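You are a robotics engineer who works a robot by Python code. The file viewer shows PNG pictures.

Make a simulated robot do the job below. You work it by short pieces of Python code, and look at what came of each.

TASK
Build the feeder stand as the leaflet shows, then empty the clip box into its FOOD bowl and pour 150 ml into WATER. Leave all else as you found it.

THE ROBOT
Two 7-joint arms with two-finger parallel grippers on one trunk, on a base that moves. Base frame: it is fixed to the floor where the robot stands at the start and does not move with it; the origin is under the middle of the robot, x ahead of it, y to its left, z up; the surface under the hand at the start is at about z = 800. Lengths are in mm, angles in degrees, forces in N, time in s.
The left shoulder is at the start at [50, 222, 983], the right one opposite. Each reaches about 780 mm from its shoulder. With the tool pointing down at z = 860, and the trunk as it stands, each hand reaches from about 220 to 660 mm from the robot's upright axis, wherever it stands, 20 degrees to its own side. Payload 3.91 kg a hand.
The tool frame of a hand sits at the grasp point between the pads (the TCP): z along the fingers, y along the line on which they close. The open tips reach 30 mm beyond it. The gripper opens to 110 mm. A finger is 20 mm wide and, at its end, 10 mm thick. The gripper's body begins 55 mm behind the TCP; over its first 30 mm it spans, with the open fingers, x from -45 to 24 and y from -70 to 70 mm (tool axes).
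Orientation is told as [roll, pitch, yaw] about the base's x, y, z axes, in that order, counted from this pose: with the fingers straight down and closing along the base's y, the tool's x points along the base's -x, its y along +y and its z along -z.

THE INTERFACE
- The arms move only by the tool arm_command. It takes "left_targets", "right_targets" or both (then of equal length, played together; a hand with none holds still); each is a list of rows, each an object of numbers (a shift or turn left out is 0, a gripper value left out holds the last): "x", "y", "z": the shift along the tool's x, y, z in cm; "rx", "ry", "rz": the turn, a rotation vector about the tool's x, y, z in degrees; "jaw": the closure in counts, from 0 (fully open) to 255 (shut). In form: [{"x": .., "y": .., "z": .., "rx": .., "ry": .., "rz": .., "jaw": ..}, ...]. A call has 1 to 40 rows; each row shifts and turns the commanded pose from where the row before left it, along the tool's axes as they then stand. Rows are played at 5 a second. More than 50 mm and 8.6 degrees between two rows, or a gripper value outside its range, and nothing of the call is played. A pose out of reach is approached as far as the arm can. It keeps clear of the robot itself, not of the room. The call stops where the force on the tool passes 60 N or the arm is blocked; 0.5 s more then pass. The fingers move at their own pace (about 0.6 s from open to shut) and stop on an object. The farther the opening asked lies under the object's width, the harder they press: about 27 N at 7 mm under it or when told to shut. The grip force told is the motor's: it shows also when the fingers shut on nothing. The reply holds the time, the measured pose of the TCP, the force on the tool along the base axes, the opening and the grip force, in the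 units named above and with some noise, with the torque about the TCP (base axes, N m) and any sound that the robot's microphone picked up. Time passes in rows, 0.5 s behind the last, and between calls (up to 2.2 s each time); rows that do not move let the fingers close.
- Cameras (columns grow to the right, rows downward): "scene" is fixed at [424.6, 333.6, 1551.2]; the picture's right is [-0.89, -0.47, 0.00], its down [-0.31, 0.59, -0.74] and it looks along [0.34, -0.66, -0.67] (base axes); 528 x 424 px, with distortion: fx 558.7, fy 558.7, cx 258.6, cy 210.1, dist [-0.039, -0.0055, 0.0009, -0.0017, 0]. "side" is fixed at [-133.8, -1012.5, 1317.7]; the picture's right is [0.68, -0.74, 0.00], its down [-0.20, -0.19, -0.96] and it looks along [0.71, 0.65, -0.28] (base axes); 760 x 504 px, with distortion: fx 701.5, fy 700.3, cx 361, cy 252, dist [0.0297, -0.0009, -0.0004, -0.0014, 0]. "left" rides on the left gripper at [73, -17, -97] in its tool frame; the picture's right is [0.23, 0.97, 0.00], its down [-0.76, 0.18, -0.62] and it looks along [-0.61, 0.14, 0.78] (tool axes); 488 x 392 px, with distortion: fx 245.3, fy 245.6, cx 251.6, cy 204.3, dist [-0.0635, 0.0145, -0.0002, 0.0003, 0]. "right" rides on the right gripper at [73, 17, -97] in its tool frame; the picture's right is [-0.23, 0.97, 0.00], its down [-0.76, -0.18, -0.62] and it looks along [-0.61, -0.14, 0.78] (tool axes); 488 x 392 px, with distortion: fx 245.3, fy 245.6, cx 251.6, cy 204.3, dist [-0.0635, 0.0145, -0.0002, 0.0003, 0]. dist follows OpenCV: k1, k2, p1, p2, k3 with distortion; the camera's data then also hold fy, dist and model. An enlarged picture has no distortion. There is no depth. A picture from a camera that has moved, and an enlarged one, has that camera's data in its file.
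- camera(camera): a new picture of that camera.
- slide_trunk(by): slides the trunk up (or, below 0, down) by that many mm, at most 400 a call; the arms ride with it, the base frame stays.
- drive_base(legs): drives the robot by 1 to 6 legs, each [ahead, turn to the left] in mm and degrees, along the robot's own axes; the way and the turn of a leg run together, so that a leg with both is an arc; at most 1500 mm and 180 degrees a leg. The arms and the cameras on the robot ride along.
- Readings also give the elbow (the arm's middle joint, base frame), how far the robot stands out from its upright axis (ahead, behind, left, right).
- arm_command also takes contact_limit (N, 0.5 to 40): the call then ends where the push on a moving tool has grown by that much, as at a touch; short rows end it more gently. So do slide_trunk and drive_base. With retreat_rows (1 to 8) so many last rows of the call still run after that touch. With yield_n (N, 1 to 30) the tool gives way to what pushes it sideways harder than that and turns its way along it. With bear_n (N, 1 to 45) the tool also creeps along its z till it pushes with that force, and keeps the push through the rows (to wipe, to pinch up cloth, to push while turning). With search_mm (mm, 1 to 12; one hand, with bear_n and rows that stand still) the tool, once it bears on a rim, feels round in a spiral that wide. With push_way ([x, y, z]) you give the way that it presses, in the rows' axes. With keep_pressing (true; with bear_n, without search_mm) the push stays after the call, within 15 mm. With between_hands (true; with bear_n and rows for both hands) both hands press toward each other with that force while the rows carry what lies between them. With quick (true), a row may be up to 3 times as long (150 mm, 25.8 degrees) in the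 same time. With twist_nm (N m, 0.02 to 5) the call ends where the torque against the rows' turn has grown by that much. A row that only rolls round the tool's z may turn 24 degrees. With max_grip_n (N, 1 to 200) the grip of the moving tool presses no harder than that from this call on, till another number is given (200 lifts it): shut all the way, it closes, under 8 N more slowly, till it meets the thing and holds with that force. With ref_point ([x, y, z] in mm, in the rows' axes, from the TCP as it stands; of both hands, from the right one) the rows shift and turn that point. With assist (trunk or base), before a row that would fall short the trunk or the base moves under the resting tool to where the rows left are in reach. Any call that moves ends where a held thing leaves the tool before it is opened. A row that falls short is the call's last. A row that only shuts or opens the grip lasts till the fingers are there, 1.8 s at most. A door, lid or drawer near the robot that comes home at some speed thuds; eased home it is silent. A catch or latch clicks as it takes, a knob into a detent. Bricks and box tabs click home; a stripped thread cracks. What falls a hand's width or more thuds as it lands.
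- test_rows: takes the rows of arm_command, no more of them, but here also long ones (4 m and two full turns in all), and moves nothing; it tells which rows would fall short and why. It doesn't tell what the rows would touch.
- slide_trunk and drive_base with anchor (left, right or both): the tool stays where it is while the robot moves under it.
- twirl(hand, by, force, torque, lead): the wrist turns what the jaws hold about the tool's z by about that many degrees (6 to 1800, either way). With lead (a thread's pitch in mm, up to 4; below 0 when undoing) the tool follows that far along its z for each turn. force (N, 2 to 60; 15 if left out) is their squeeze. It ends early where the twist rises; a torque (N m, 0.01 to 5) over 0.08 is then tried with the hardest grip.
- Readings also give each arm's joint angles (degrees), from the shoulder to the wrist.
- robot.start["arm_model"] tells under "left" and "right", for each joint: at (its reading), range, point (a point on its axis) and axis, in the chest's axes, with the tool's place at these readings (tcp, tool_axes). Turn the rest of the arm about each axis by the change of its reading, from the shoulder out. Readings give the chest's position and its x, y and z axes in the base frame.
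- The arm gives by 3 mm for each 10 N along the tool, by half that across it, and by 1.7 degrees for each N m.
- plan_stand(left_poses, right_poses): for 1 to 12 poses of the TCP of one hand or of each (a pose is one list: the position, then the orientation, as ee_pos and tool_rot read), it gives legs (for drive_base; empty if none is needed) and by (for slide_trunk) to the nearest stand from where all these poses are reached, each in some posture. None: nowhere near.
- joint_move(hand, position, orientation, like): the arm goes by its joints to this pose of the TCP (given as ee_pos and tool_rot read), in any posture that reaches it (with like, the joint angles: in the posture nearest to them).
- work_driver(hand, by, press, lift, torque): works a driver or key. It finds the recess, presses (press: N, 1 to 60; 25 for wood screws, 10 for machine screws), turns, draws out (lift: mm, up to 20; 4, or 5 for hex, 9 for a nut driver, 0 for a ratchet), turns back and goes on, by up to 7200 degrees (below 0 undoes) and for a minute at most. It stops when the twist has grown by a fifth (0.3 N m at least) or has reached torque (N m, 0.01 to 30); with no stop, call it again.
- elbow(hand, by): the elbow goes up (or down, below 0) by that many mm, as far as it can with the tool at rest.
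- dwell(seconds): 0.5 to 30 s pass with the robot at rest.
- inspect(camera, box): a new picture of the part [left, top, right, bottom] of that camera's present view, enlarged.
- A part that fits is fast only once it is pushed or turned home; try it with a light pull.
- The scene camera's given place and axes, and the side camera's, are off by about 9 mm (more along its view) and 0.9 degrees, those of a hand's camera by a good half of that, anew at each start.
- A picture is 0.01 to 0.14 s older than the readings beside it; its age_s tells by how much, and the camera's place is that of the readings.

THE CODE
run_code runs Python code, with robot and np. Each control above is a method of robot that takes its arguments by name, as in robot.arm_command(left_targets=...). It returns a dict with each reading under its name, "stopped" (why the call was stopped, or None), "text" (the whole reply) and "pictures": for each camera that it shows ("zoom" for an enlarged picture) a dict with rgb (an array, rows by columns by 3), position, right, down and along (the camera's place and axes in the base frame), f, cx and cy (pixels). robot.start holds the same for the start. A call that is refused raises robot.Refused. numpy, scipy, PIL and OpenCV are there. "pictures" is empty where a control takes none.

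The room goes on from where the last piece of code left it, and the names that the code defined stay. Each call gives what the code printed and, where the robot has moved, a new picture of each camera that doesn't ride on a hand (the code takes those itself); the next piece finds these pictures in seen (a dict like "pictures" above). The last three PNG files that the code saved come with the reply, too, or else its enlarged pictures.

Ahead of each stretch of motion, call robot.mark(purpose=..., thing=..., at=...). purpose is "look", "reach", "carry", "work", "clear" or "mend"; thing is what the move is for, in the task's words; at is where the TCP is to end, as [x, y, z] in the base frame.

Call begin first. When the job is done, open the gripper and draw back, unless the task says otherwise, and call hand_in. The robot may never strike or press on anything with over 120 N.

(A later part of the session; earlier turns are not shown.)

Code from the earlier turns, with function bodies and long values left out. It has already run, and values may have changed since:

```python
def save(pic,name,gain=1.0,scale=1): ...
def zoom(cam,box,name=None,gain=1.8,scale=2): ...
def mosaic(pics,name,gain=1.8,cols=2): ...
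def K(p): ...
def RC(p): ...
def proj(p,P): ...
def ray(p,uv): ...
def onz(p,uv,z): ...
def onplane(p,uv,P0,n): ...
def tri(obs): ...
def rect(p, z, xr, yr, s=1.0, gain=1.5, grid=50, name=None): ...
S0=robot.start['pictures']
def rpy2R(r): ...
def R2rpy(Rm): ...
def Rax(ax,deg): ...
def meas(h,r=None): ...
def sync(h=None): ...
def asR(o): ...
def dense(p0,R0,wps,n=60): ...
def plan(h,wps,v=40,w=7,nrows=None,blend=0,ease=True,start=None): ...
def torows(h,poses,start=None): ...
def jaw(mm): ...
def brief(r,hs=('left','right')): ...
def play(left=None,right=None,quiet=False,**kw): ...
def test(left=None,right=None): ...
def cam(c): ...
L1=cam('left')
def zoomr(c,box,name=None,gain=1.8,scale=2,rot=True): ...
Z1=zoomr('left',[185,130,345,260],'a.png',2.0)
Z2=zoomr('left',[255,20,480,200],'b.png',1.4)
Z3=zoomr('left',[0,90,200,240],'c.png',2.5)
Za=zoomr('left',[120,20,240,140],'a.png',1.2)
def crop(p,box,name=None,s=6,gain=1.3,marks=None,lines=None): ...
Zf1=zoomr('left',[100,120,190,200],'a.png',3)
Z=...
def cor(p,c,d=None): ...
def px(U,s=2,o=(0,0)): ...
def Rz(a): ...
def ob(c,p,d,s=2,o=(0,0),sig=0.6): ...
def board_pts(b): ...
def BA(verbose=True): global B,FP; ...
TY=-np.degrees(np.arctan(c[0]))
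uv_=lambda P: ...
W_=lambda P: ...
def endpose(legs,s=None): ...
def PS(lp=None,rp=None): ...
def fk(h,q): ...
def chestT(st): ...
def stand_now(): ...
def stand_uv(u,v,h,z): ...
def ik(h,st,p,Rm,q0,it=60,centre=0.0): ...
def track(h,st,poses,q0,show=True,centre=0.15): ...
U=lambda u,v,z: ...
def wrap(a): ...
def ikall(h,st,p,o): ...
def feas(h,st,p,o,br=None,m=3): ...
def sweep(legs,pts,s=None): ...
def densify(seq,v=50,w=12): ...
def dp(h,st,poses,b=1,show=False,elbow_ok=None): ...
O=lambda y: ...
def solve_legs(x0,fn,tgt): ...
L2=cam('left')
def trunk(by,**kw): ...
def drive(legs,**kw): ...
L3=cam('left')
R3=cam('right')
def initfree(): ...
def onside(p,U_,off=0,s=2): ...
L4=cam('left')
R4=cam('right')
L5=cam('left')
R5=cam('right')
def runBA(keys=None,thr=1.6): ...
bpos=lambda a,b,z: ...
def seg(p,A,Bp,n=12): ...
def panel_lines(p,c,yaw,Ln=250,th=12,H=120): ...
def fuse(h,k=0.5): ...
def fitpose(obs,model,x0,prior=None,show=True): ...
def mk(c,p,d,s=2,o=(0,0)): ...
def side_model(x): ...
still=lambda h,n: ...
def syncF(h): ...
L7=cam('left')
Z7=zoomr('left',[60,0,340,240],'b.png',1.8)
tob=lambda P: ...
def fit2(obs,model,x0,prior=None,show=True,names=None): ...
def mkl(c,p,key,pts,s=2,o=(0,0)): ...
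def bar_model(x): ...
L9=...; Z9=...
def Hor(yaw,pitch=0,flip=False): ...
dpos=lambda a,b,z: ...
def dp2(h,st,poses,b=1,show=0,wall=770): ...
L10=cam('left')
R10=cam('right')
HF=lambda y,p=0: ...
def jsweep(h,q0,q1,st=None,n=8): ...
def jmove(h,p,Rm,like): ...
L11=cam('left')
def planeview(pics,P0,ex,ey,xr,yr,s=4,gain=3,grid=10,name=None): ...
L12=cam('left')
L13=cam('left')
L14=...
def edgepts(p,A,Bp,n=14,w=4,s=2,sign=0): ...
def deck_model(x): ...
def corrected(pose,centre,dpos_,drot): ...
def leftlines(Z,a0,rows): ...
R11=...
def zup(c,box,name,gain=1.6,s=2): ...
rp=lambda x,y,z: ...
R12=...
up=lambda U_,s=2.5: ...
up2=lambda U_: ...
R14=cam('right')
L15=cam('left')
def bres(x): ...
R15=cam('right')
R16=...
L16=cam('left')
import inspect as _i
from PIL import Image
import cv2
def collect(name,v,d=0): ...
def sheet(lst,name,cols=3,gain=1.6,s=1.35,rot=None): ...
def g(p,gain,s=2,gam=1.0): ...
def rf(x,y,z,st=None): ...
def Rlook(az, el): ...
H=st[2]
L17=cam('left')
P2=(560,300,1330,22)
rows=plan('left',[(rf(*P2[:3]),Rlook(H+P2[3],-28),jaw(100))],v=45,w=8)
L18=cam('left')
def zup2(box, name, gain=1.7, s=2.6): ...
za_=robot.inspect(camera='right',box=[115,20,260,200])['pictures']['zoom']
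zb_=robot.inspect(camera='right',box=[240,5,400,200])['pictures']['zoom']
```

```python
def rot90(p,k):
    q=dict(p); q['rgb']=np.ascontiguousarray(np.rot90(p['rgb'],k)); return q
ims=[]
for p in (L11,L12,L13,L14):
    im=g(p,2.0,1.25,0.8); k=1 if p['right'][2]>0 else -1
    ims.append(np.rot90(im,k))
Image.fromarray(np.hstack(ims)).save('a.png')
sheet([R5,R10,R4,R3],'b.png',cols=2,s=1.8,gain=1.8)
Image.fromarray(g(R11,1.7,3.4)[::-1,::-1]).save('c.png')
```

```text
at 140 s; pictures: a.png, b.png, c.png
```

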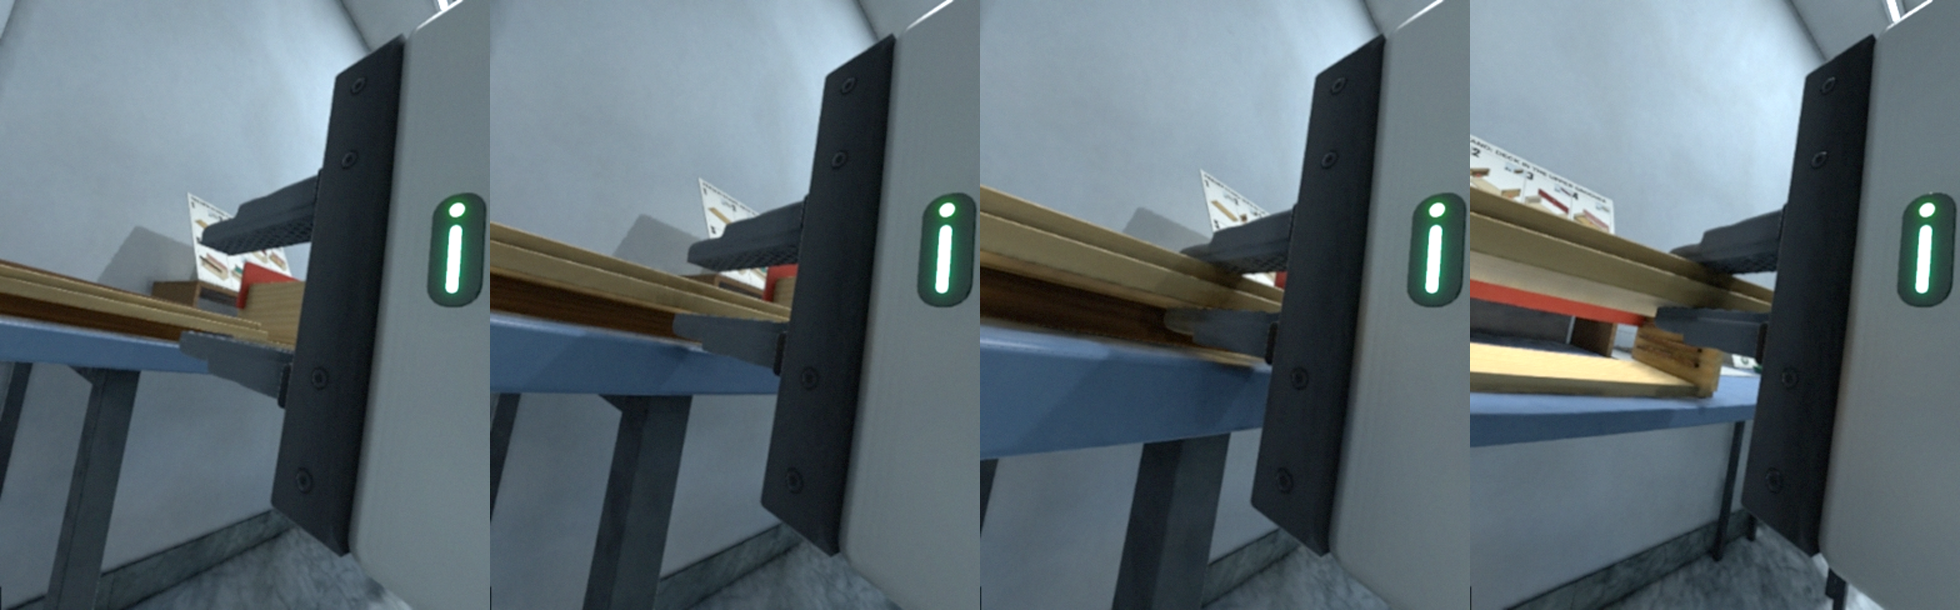

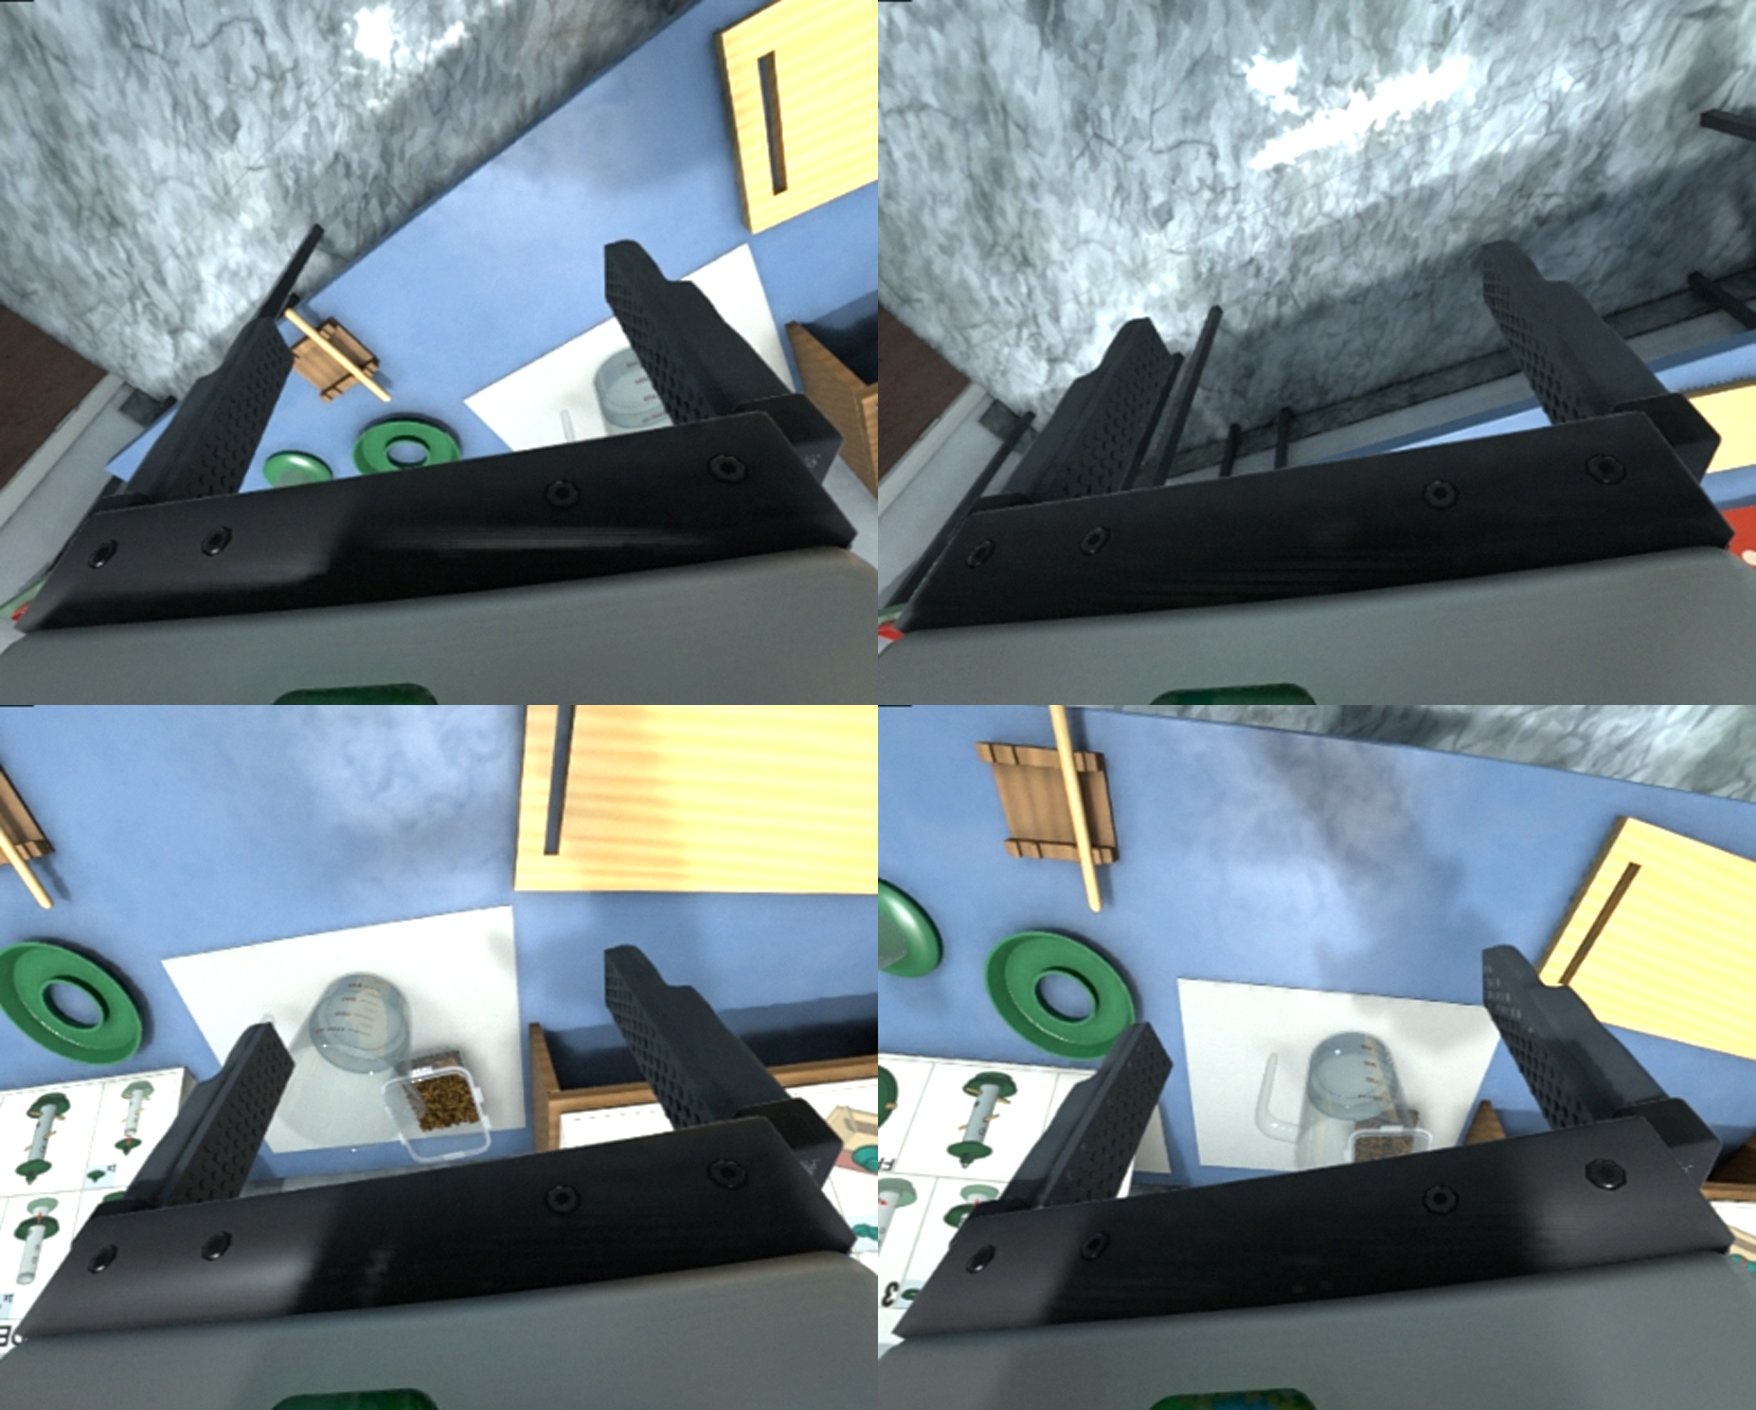

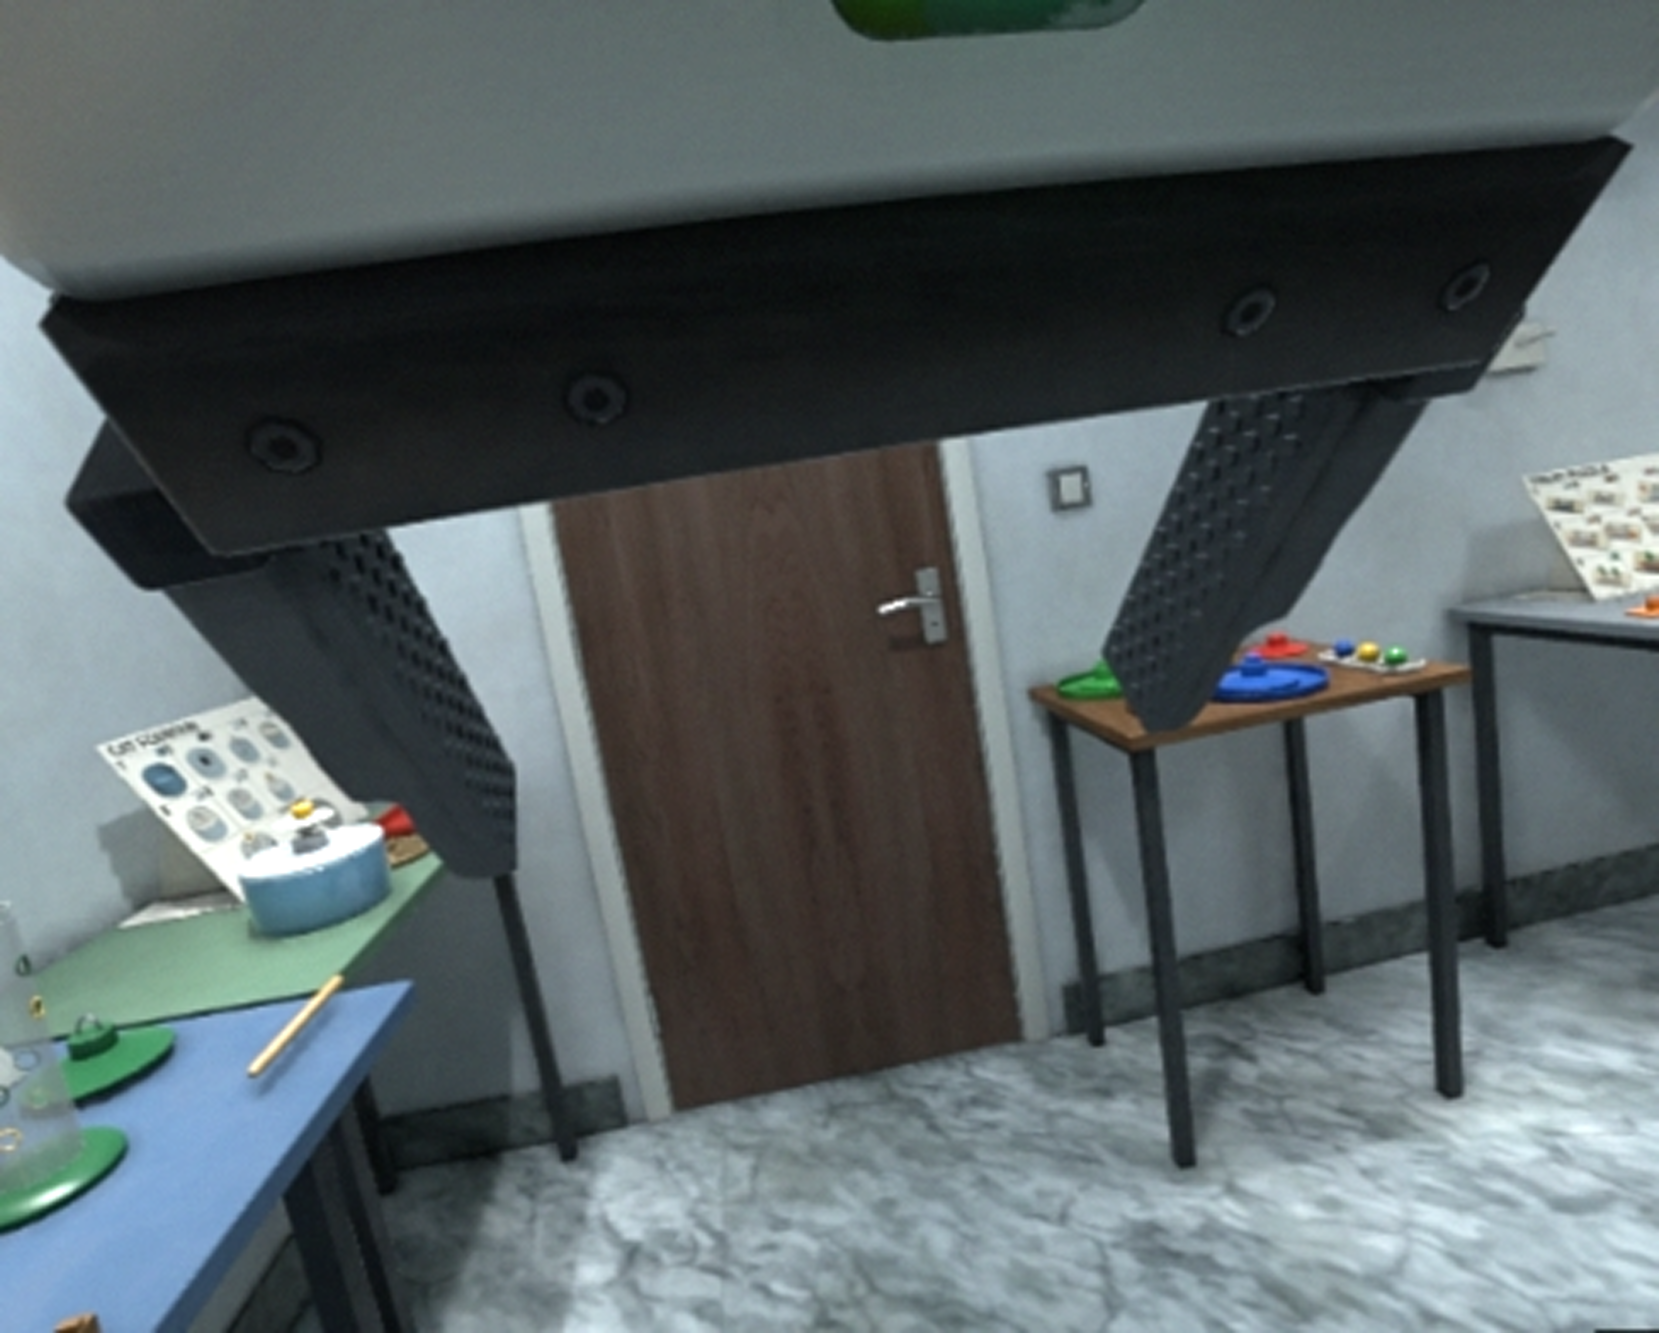

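```python
Image.fromarray(g(S0['side'],2.0,2,0.85)).save('a.png'); Image.fromarray(g(S0['scene'],2.0,2.4,0.85)).save('b.png')
def Rl(az,el,roll=0):
    return Rlook(az,el)@Rax(np.array([0,0,1.]),roll)
print(np.round(Rl(0,0,90),2))
for name,w in {
 'side':[(rf(520,300,880),Rl(H-40,-30,90),jaw(100))],
 'side2':[(rf(520,300,880),Rl(H-40,-30,-90),jaw(100))],
 'top':[(rf(540,320,1100),Rl(H-15,-20,90),jaw(100)),(rf(500,280,800),Rl(H-60,-12,179),jaw(100))],
 'top2':[(rf(540,320,1100),Rl(H-15,-20,-90),jaw(100)),(rf(500,280,800),Rl(H-60,-12,-179),jaw(100))],
 }.items():
    rows=plan('left',w,v=45,w=8); print(name,len(rows)); test(left=rows)
```

```text
[[ 0.  0.  1.]
 [ 1.  0.  0.]
 [-0.  1.  0.]]
side 18
left hand would fall short: row 14, 15, 16, 17 (row 14: joint 5, 7 at its end (1 is at the shoulder); short by 27.0 mm and 9.0 degrees; another posture of the arm reaches the last pose; with assist the robot looks for a place from which the rows are in reach)
side2 12
every row is in reach
top 29
left hand would fall short: row 12, 13, 14, 16, 17, 18, 19, 20, 21, 22, 23, 24, 25, 26, 27, 28, 29 (row 12: joint 3, 7 at its end (1 is at the shoulder); short by 16.0 mm and 8.0 degrees; another posture of the arm reaches the last pose; with assist the robot looks for a place from which the rows are in reach)
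top2 23
every row is in reach
at 140 s; pictures: scene, side, a.png, b.png
```

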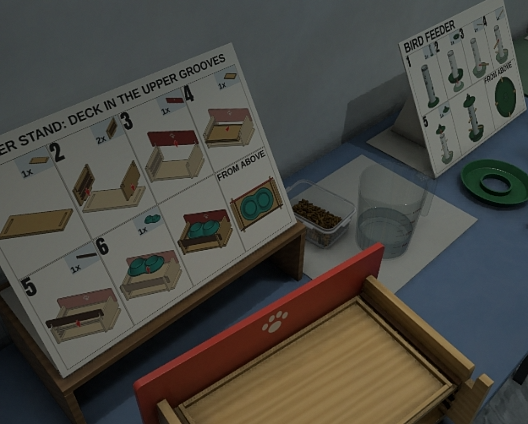

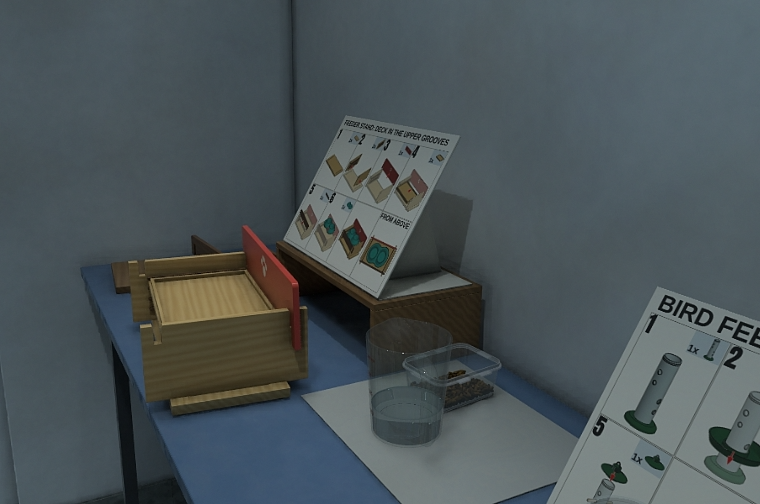

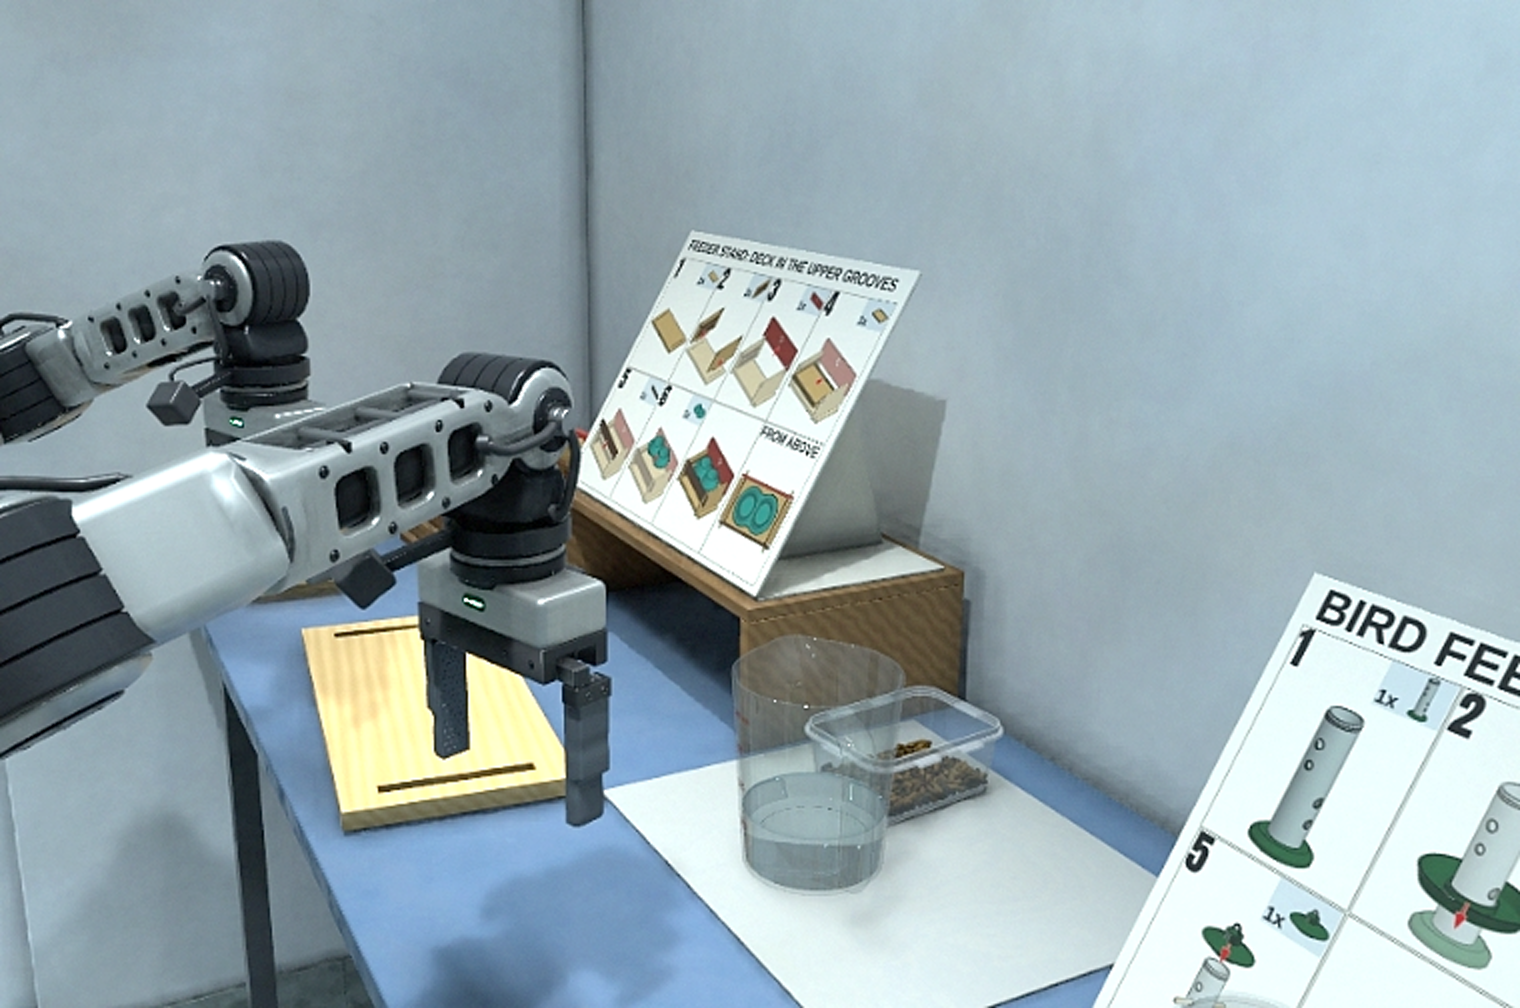

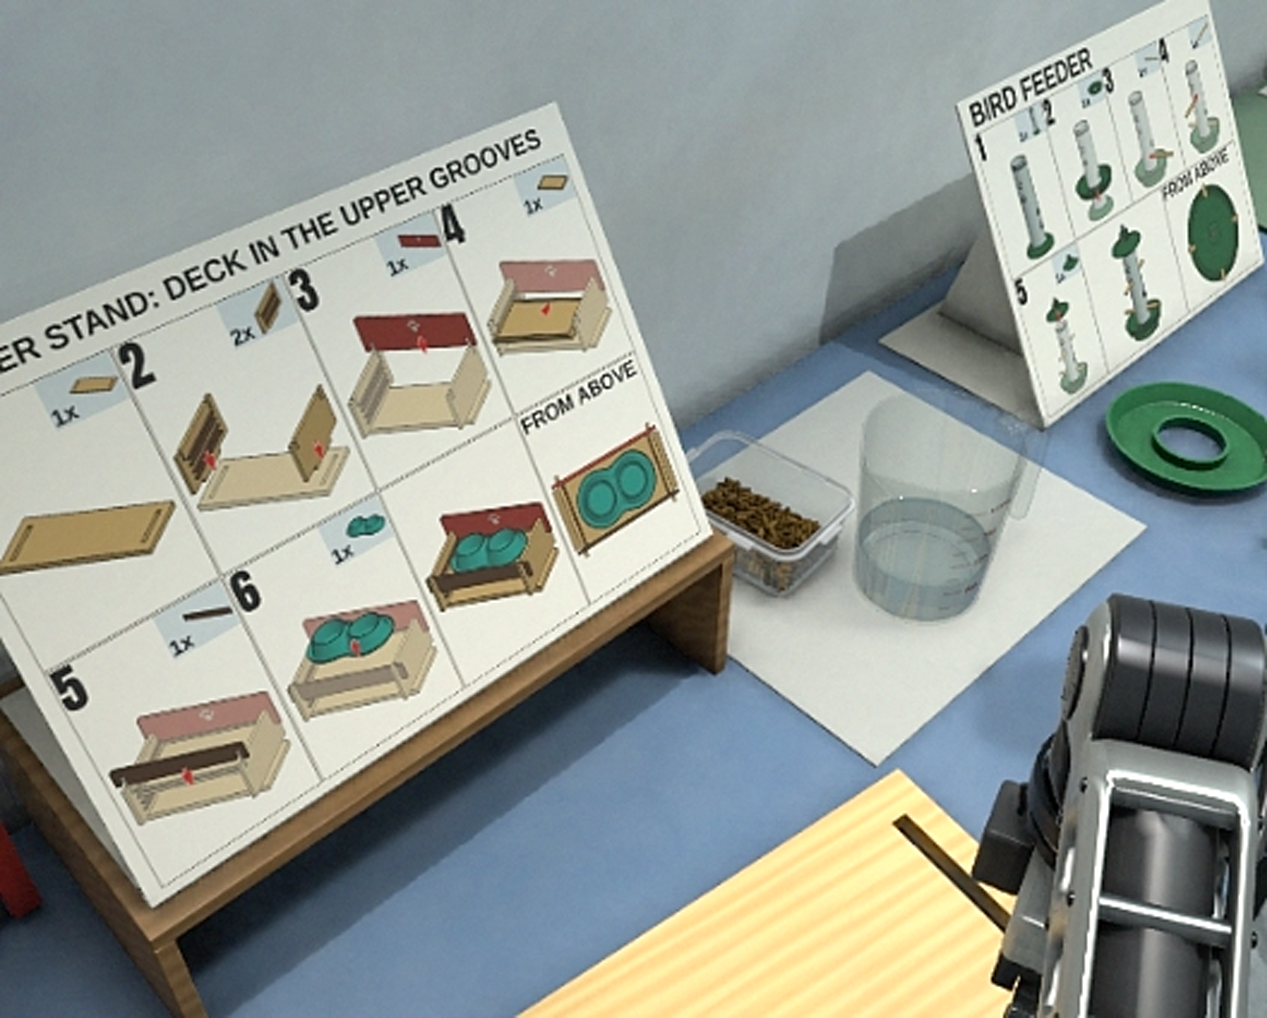

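```python
w=[(rf(560,380,1130),Rl(H-15,-15,-90),jaw(100)),(rf(520,400,900),Rl(H-50,-3,-179),jaw(100))]
rows=plan('left',w,v=48,w=8.4,blend=0); print(len(rows)); 
t_=robot.test_rows(left_targets=rows); print(t_['text'])
if 'every row' in t_['text']:
    robot.mark(purpose='look',thing='double bowl',at=rf(520,400,900).tolist())
    r=play(left=rows)
    L19=cam('left'); Image.fromarray(g(L19,1.9,3.4,0.8)).save('a.png')
```

```text
22
Traceback (most recent call last):
  File "code110", line 3, in <module>
    t_=robot.test_rows(left_targets=rows); print(t_['text'])
Refused: a row must be an object with the names that the interface gives
at 140 s; pictures: none, as the robot has not moved
```

```python
import io,contextlib
def ok(left=None,right=None):
    b=io.StringIO()
    with contextlib.redirect_stdout(b): test(left=left,right=right)
    s=b.getvalue(); print(s.strip()); return 'every row is in reach' in s
if ok(left=rows):
    robot.mark(purpose='look',thing='double bowl',at=rf(520,400,900).tolist())
    r=play(left=rows)
    L19=cam('left'); Image.fromarray(g(L19,1.9,3.4,0.8)).save('a.png')
```

```text
every row is in reach
t 145.2 stopped: None base [-842.7, 329.6, 148.0] chest z 1127.2
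  left [-1495.6, 266.1, 897.8] [-19.5, 86.9, -101.6] F [-0.4, 0.2, 0.1] T [-0.04, -0.02, 0.0] w 99.7 0.0 
     q [68.9, 67.9, -107.2, 62.0, 28.8, 63.1, -130.4] elb [-1247.6, 4.8, 1072.4]
   left joints allow a turn about the tool's z of : [40.0, -310.0]
   stops so far : 1
at 145 s; pictures: scene, side, a.png
```

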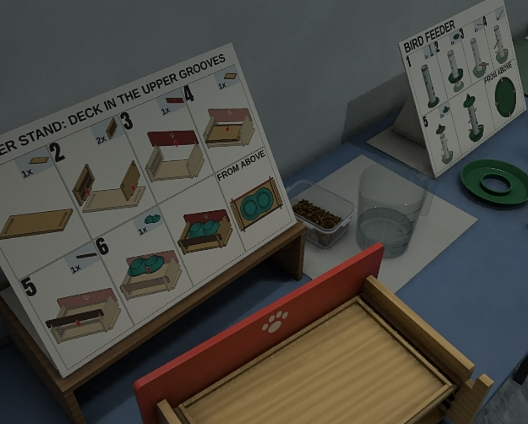

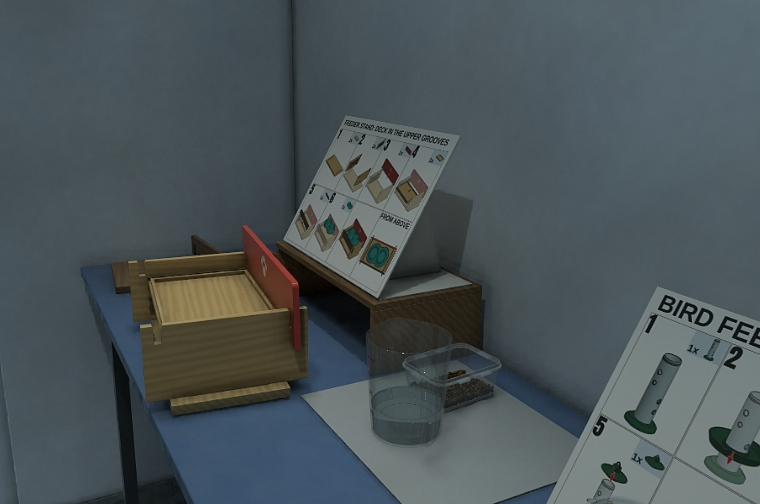

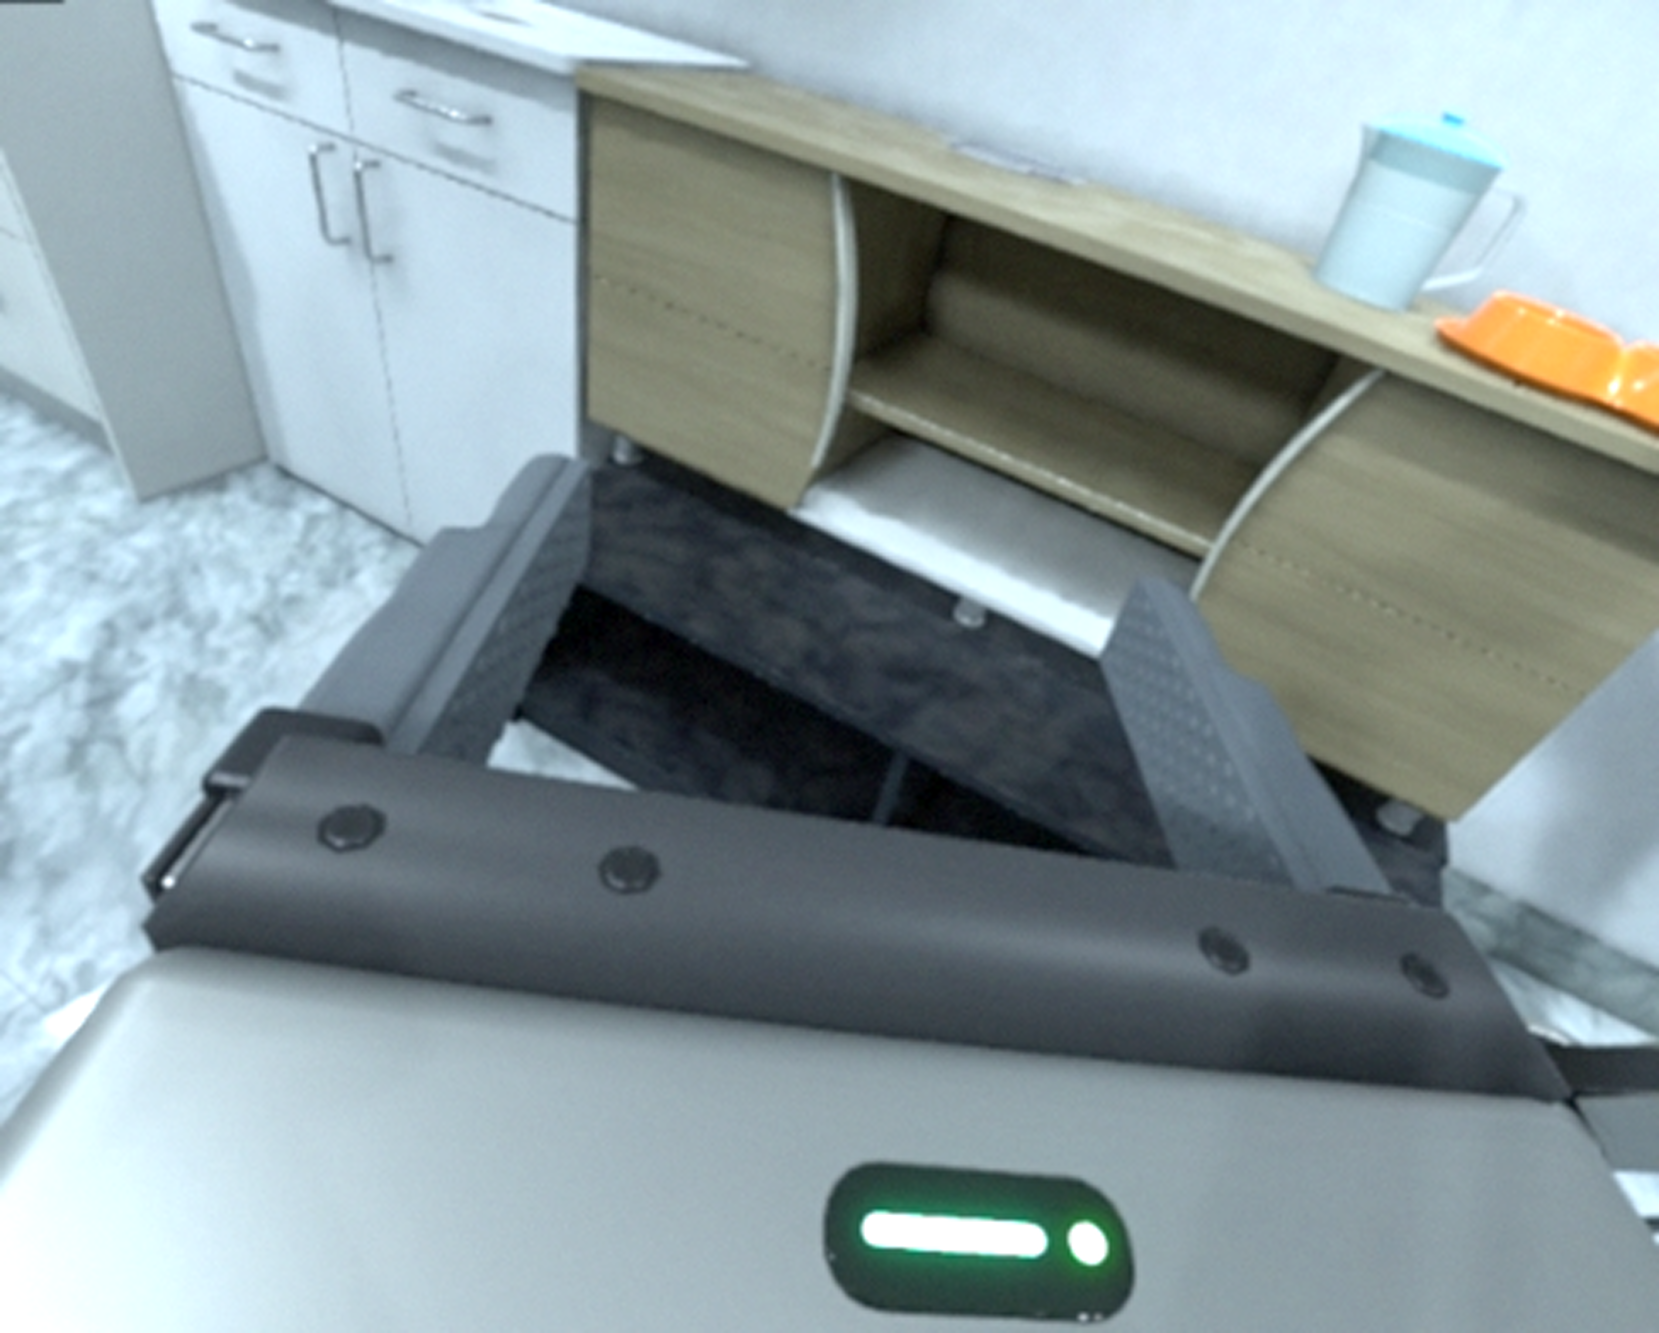

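```python
zb_=robot.inspect(camera='left',box=[140,150,340,260])['pictures']['zoom']
Image.fromarray(g(zb_,4,2.5,0.6)).save('a.png')
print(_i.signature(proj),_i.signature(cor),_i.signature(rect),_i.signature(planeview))
d=np.array([np.cos(np.radians(74.8)),np.sin(np.radians(74.8)),0]); p0=np.array([773.0,146.2,808.5])
def rectface(pic,p0,ex,ey,W,Hh,s=4,camn='left'):
    pc=cor(pic,camn)
    xs,ys=np.meshgrid(np.arange(-10,W+10,1/s),np.arange(Hh+10,-10,-1/s))
    P=p0+xs[...,None]*ex+ys[...,None]*ey
    uv=proj(pc,P.reshape(-1,3)).reshape(*xs.shape,2).astype(np.float32)
    return cv2.remap(pic['rgb'],uv[...,0],uv[...,1],cv2.INTER_CUBIC)
ims=[np.clip(255*(rectface(p,p0,d,np.array([0,0,1.]),390,58)/255*3)**0.8,0,255).astype(np.uint8) for p in (L7,Z7,L9,Z9)]
Image.fromarray(np.vstack(ims)).save('b.png')
```

```text
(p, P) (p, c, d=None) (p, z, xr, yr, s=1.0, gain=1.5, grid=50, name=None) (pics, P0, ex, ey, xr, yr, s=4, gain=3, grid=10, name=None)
at 145 s; pictures: a.png, b.png
```

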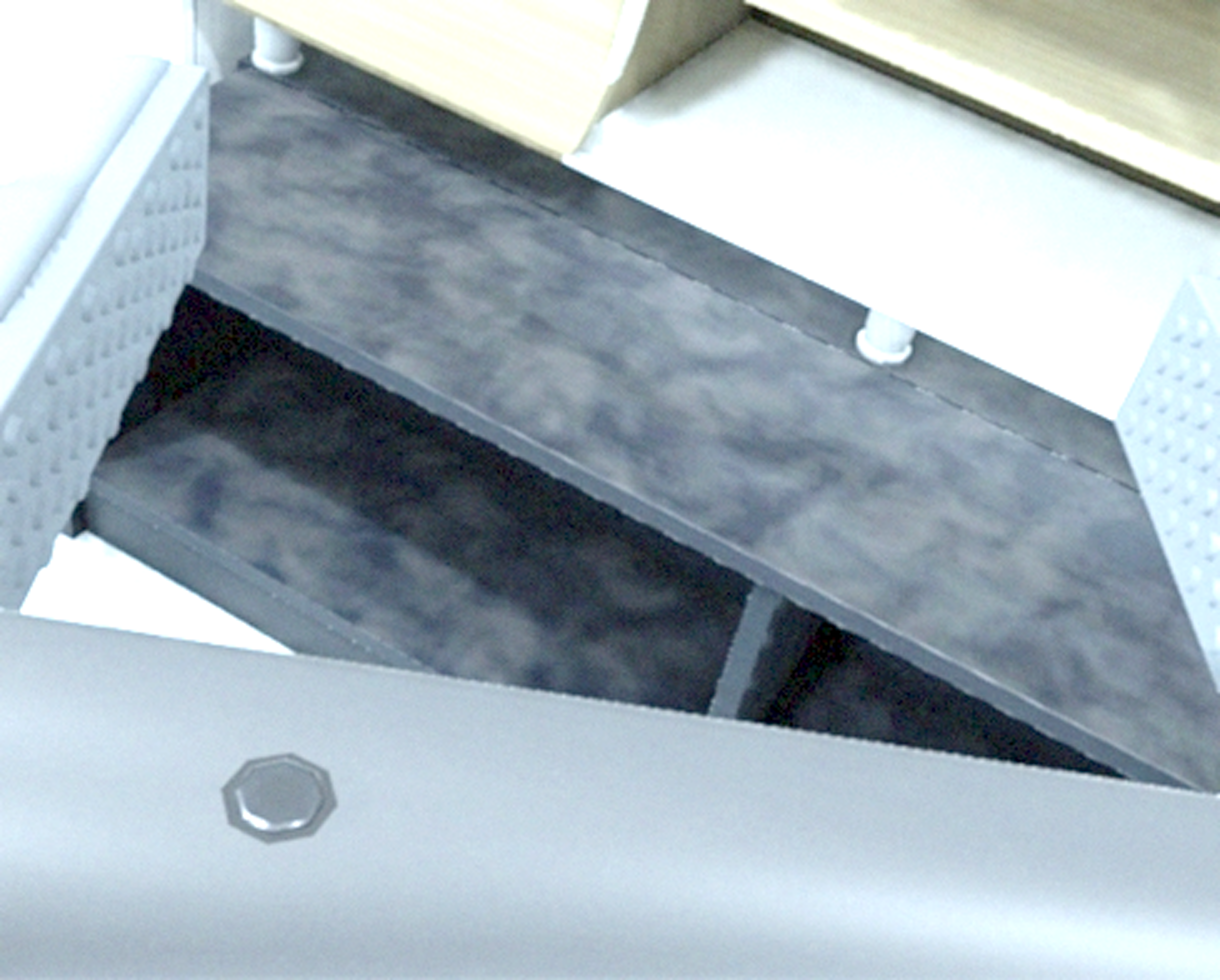

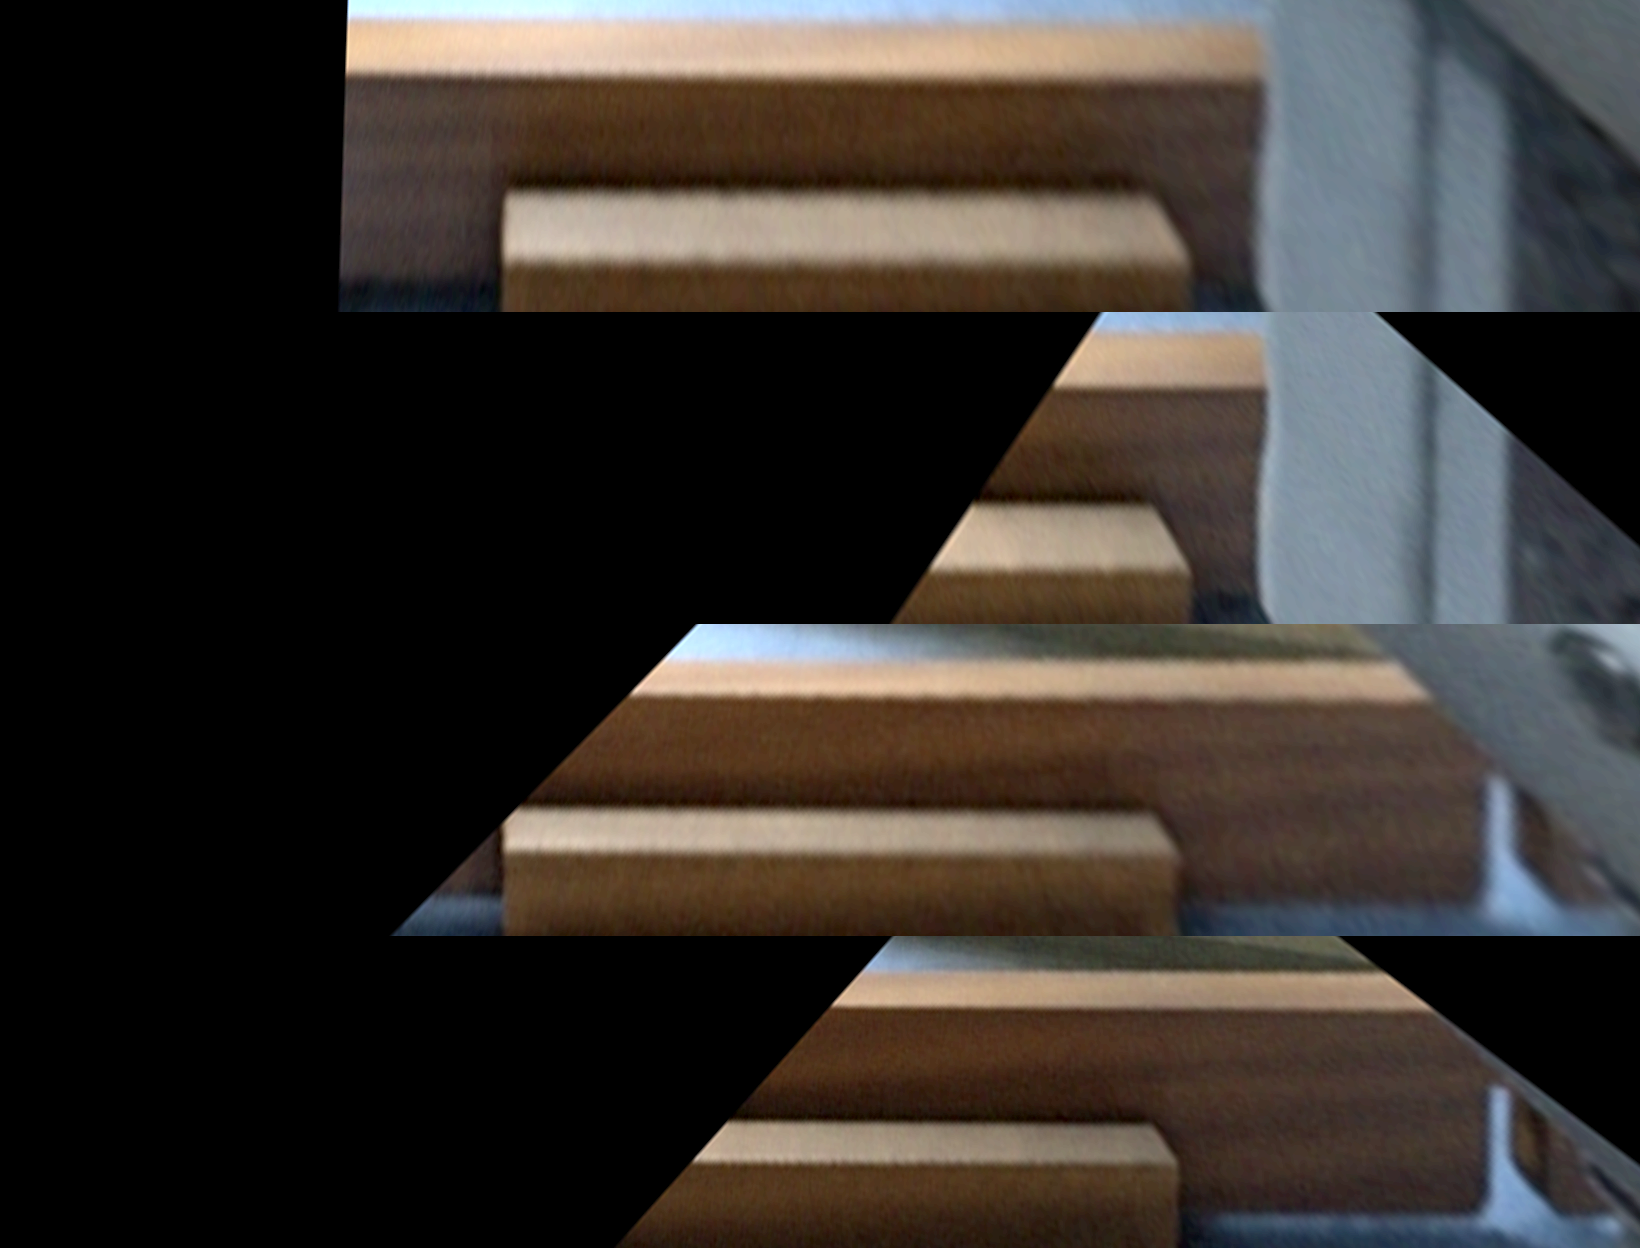

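```python
wide={'S0l':(S0['left'],'left'),'S0r':(S0['right'],'right'),'L1':(L1,'left'),'L2':(L2,'left'),'L3':(L3,'left'),'R3':(R3,'right'),'R4':(R4,'right'),'L4':(L4,'left'),'L5':(L5,'left'),'R5':(R5,'right'),'L10':(L10,'left'),'R10':(R10,'right'),'L11':(L11,'left'),'L14':(L14,'left'),'R11':(R11,'right'),'R12':(R12,'right'),'R14':(R14,'right'),'L15':(L15,'left'),'R15':(R15,'right'),'R16':(R16,'right'),'L16':(L16,'left'),'L17':(L17,'left'),'L18':(L18,'left'),'L19':(L19,'left')}
us=np.arange(-4600,1100,5.); vs=np.arange(1000,-2400,-5.)
UU,VV=np.meshgrid(us,vs); th=np.radians(TY)
PW=np.stack([UU*np.cos(th)-VV*np.sin(th),UU*np.sin(th)+VV*np.cos(th),np.full_like(UU,20)],-1)
boxes=[(374,960,-1000,809,800),(430,960,-1950,-1020,780),(-2175,-1010,313,900,354),(-2175,-1026,510,900,837)]
best=np.full(UU.shape,1e9); mos=np.zeros(UU.shape+(3,),np.uint8); mos[...]=(255,0,255)
for n,(p,c_) in wide.items():
    pc=cor(p,c_); C=np.array(pc['position']); D=PW-C
    zc=D@np.array(pc['along']); xr=(D@np.array(pc['right']))/np.maximum(zc,1e-3); yr=(D@np.array(pc['down']))/np.maximum(zc,1e-3)
    vis=(zc>0)&(np.hypot(xr,yr)<1.5)
    uv=proj(pc,PW.reshape(-1,3)).reshape(*UU.shape,2).astype(np.float32)
    x,y=uv[...,0],uv[...,1]
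    lim=(218+ (x-80)*0.145) if c_=='left' else (283-(x-50)*0.145)
    vis&=(x>0)&(x<487)&(y>2)&(y<lim-3)&((y<128)|((x>205)&(x<283)&(y>0))|(x<60)|(x>440))
    cu=uv_(C)
    for (u0,u1,v0,v1,zt) in boxes:
        if C[2]>zt:
            t=(C[2]-zt)/(C[2]-20); hu=cu[0]+t*(UU-cu[0]); hv=cu[1]+t*(VV-cu[1])
            vis&=~((hu>u0)&(hu<u1)&(hv>v0)&(hv<v1))
    dist=np.linalg.norm(D,axis=-1); m=vis&(dist<best)
    im=cv2.remap(np.clip(p['rgb']*1.6,0,255).astype(np.uint8),x,y,cv2.INTER_LINEAR)
    mos[m]=im[m]; best[m]=dist[m]
mos=cv2.resize(mos,None,fx=1.6,fy=1.6)
for u in range(-4000,1001,1000):
    xx=int((u+4600)/5*1.6); cv2.line(mos,(xx,0),(xx,mos.shape[0]),(255,255,0),1); cv2.putText(mos,str(u),(xx+2,14),0,0.5,(0,0,0),2)
for v in range(-2000,1001,1000):
    yy=int((1000-v)/5*1.6); cv2.line(mos,(0,yy),(mos.shape[1],yy),(255,255,0),1); cv2.putText(mos,str(v),(2,yy+14),0,0.5,(0,0,0),2)
Image.fromarray(mos).save('a.png')
```

```text
at 145 s; pictures: a.png
```

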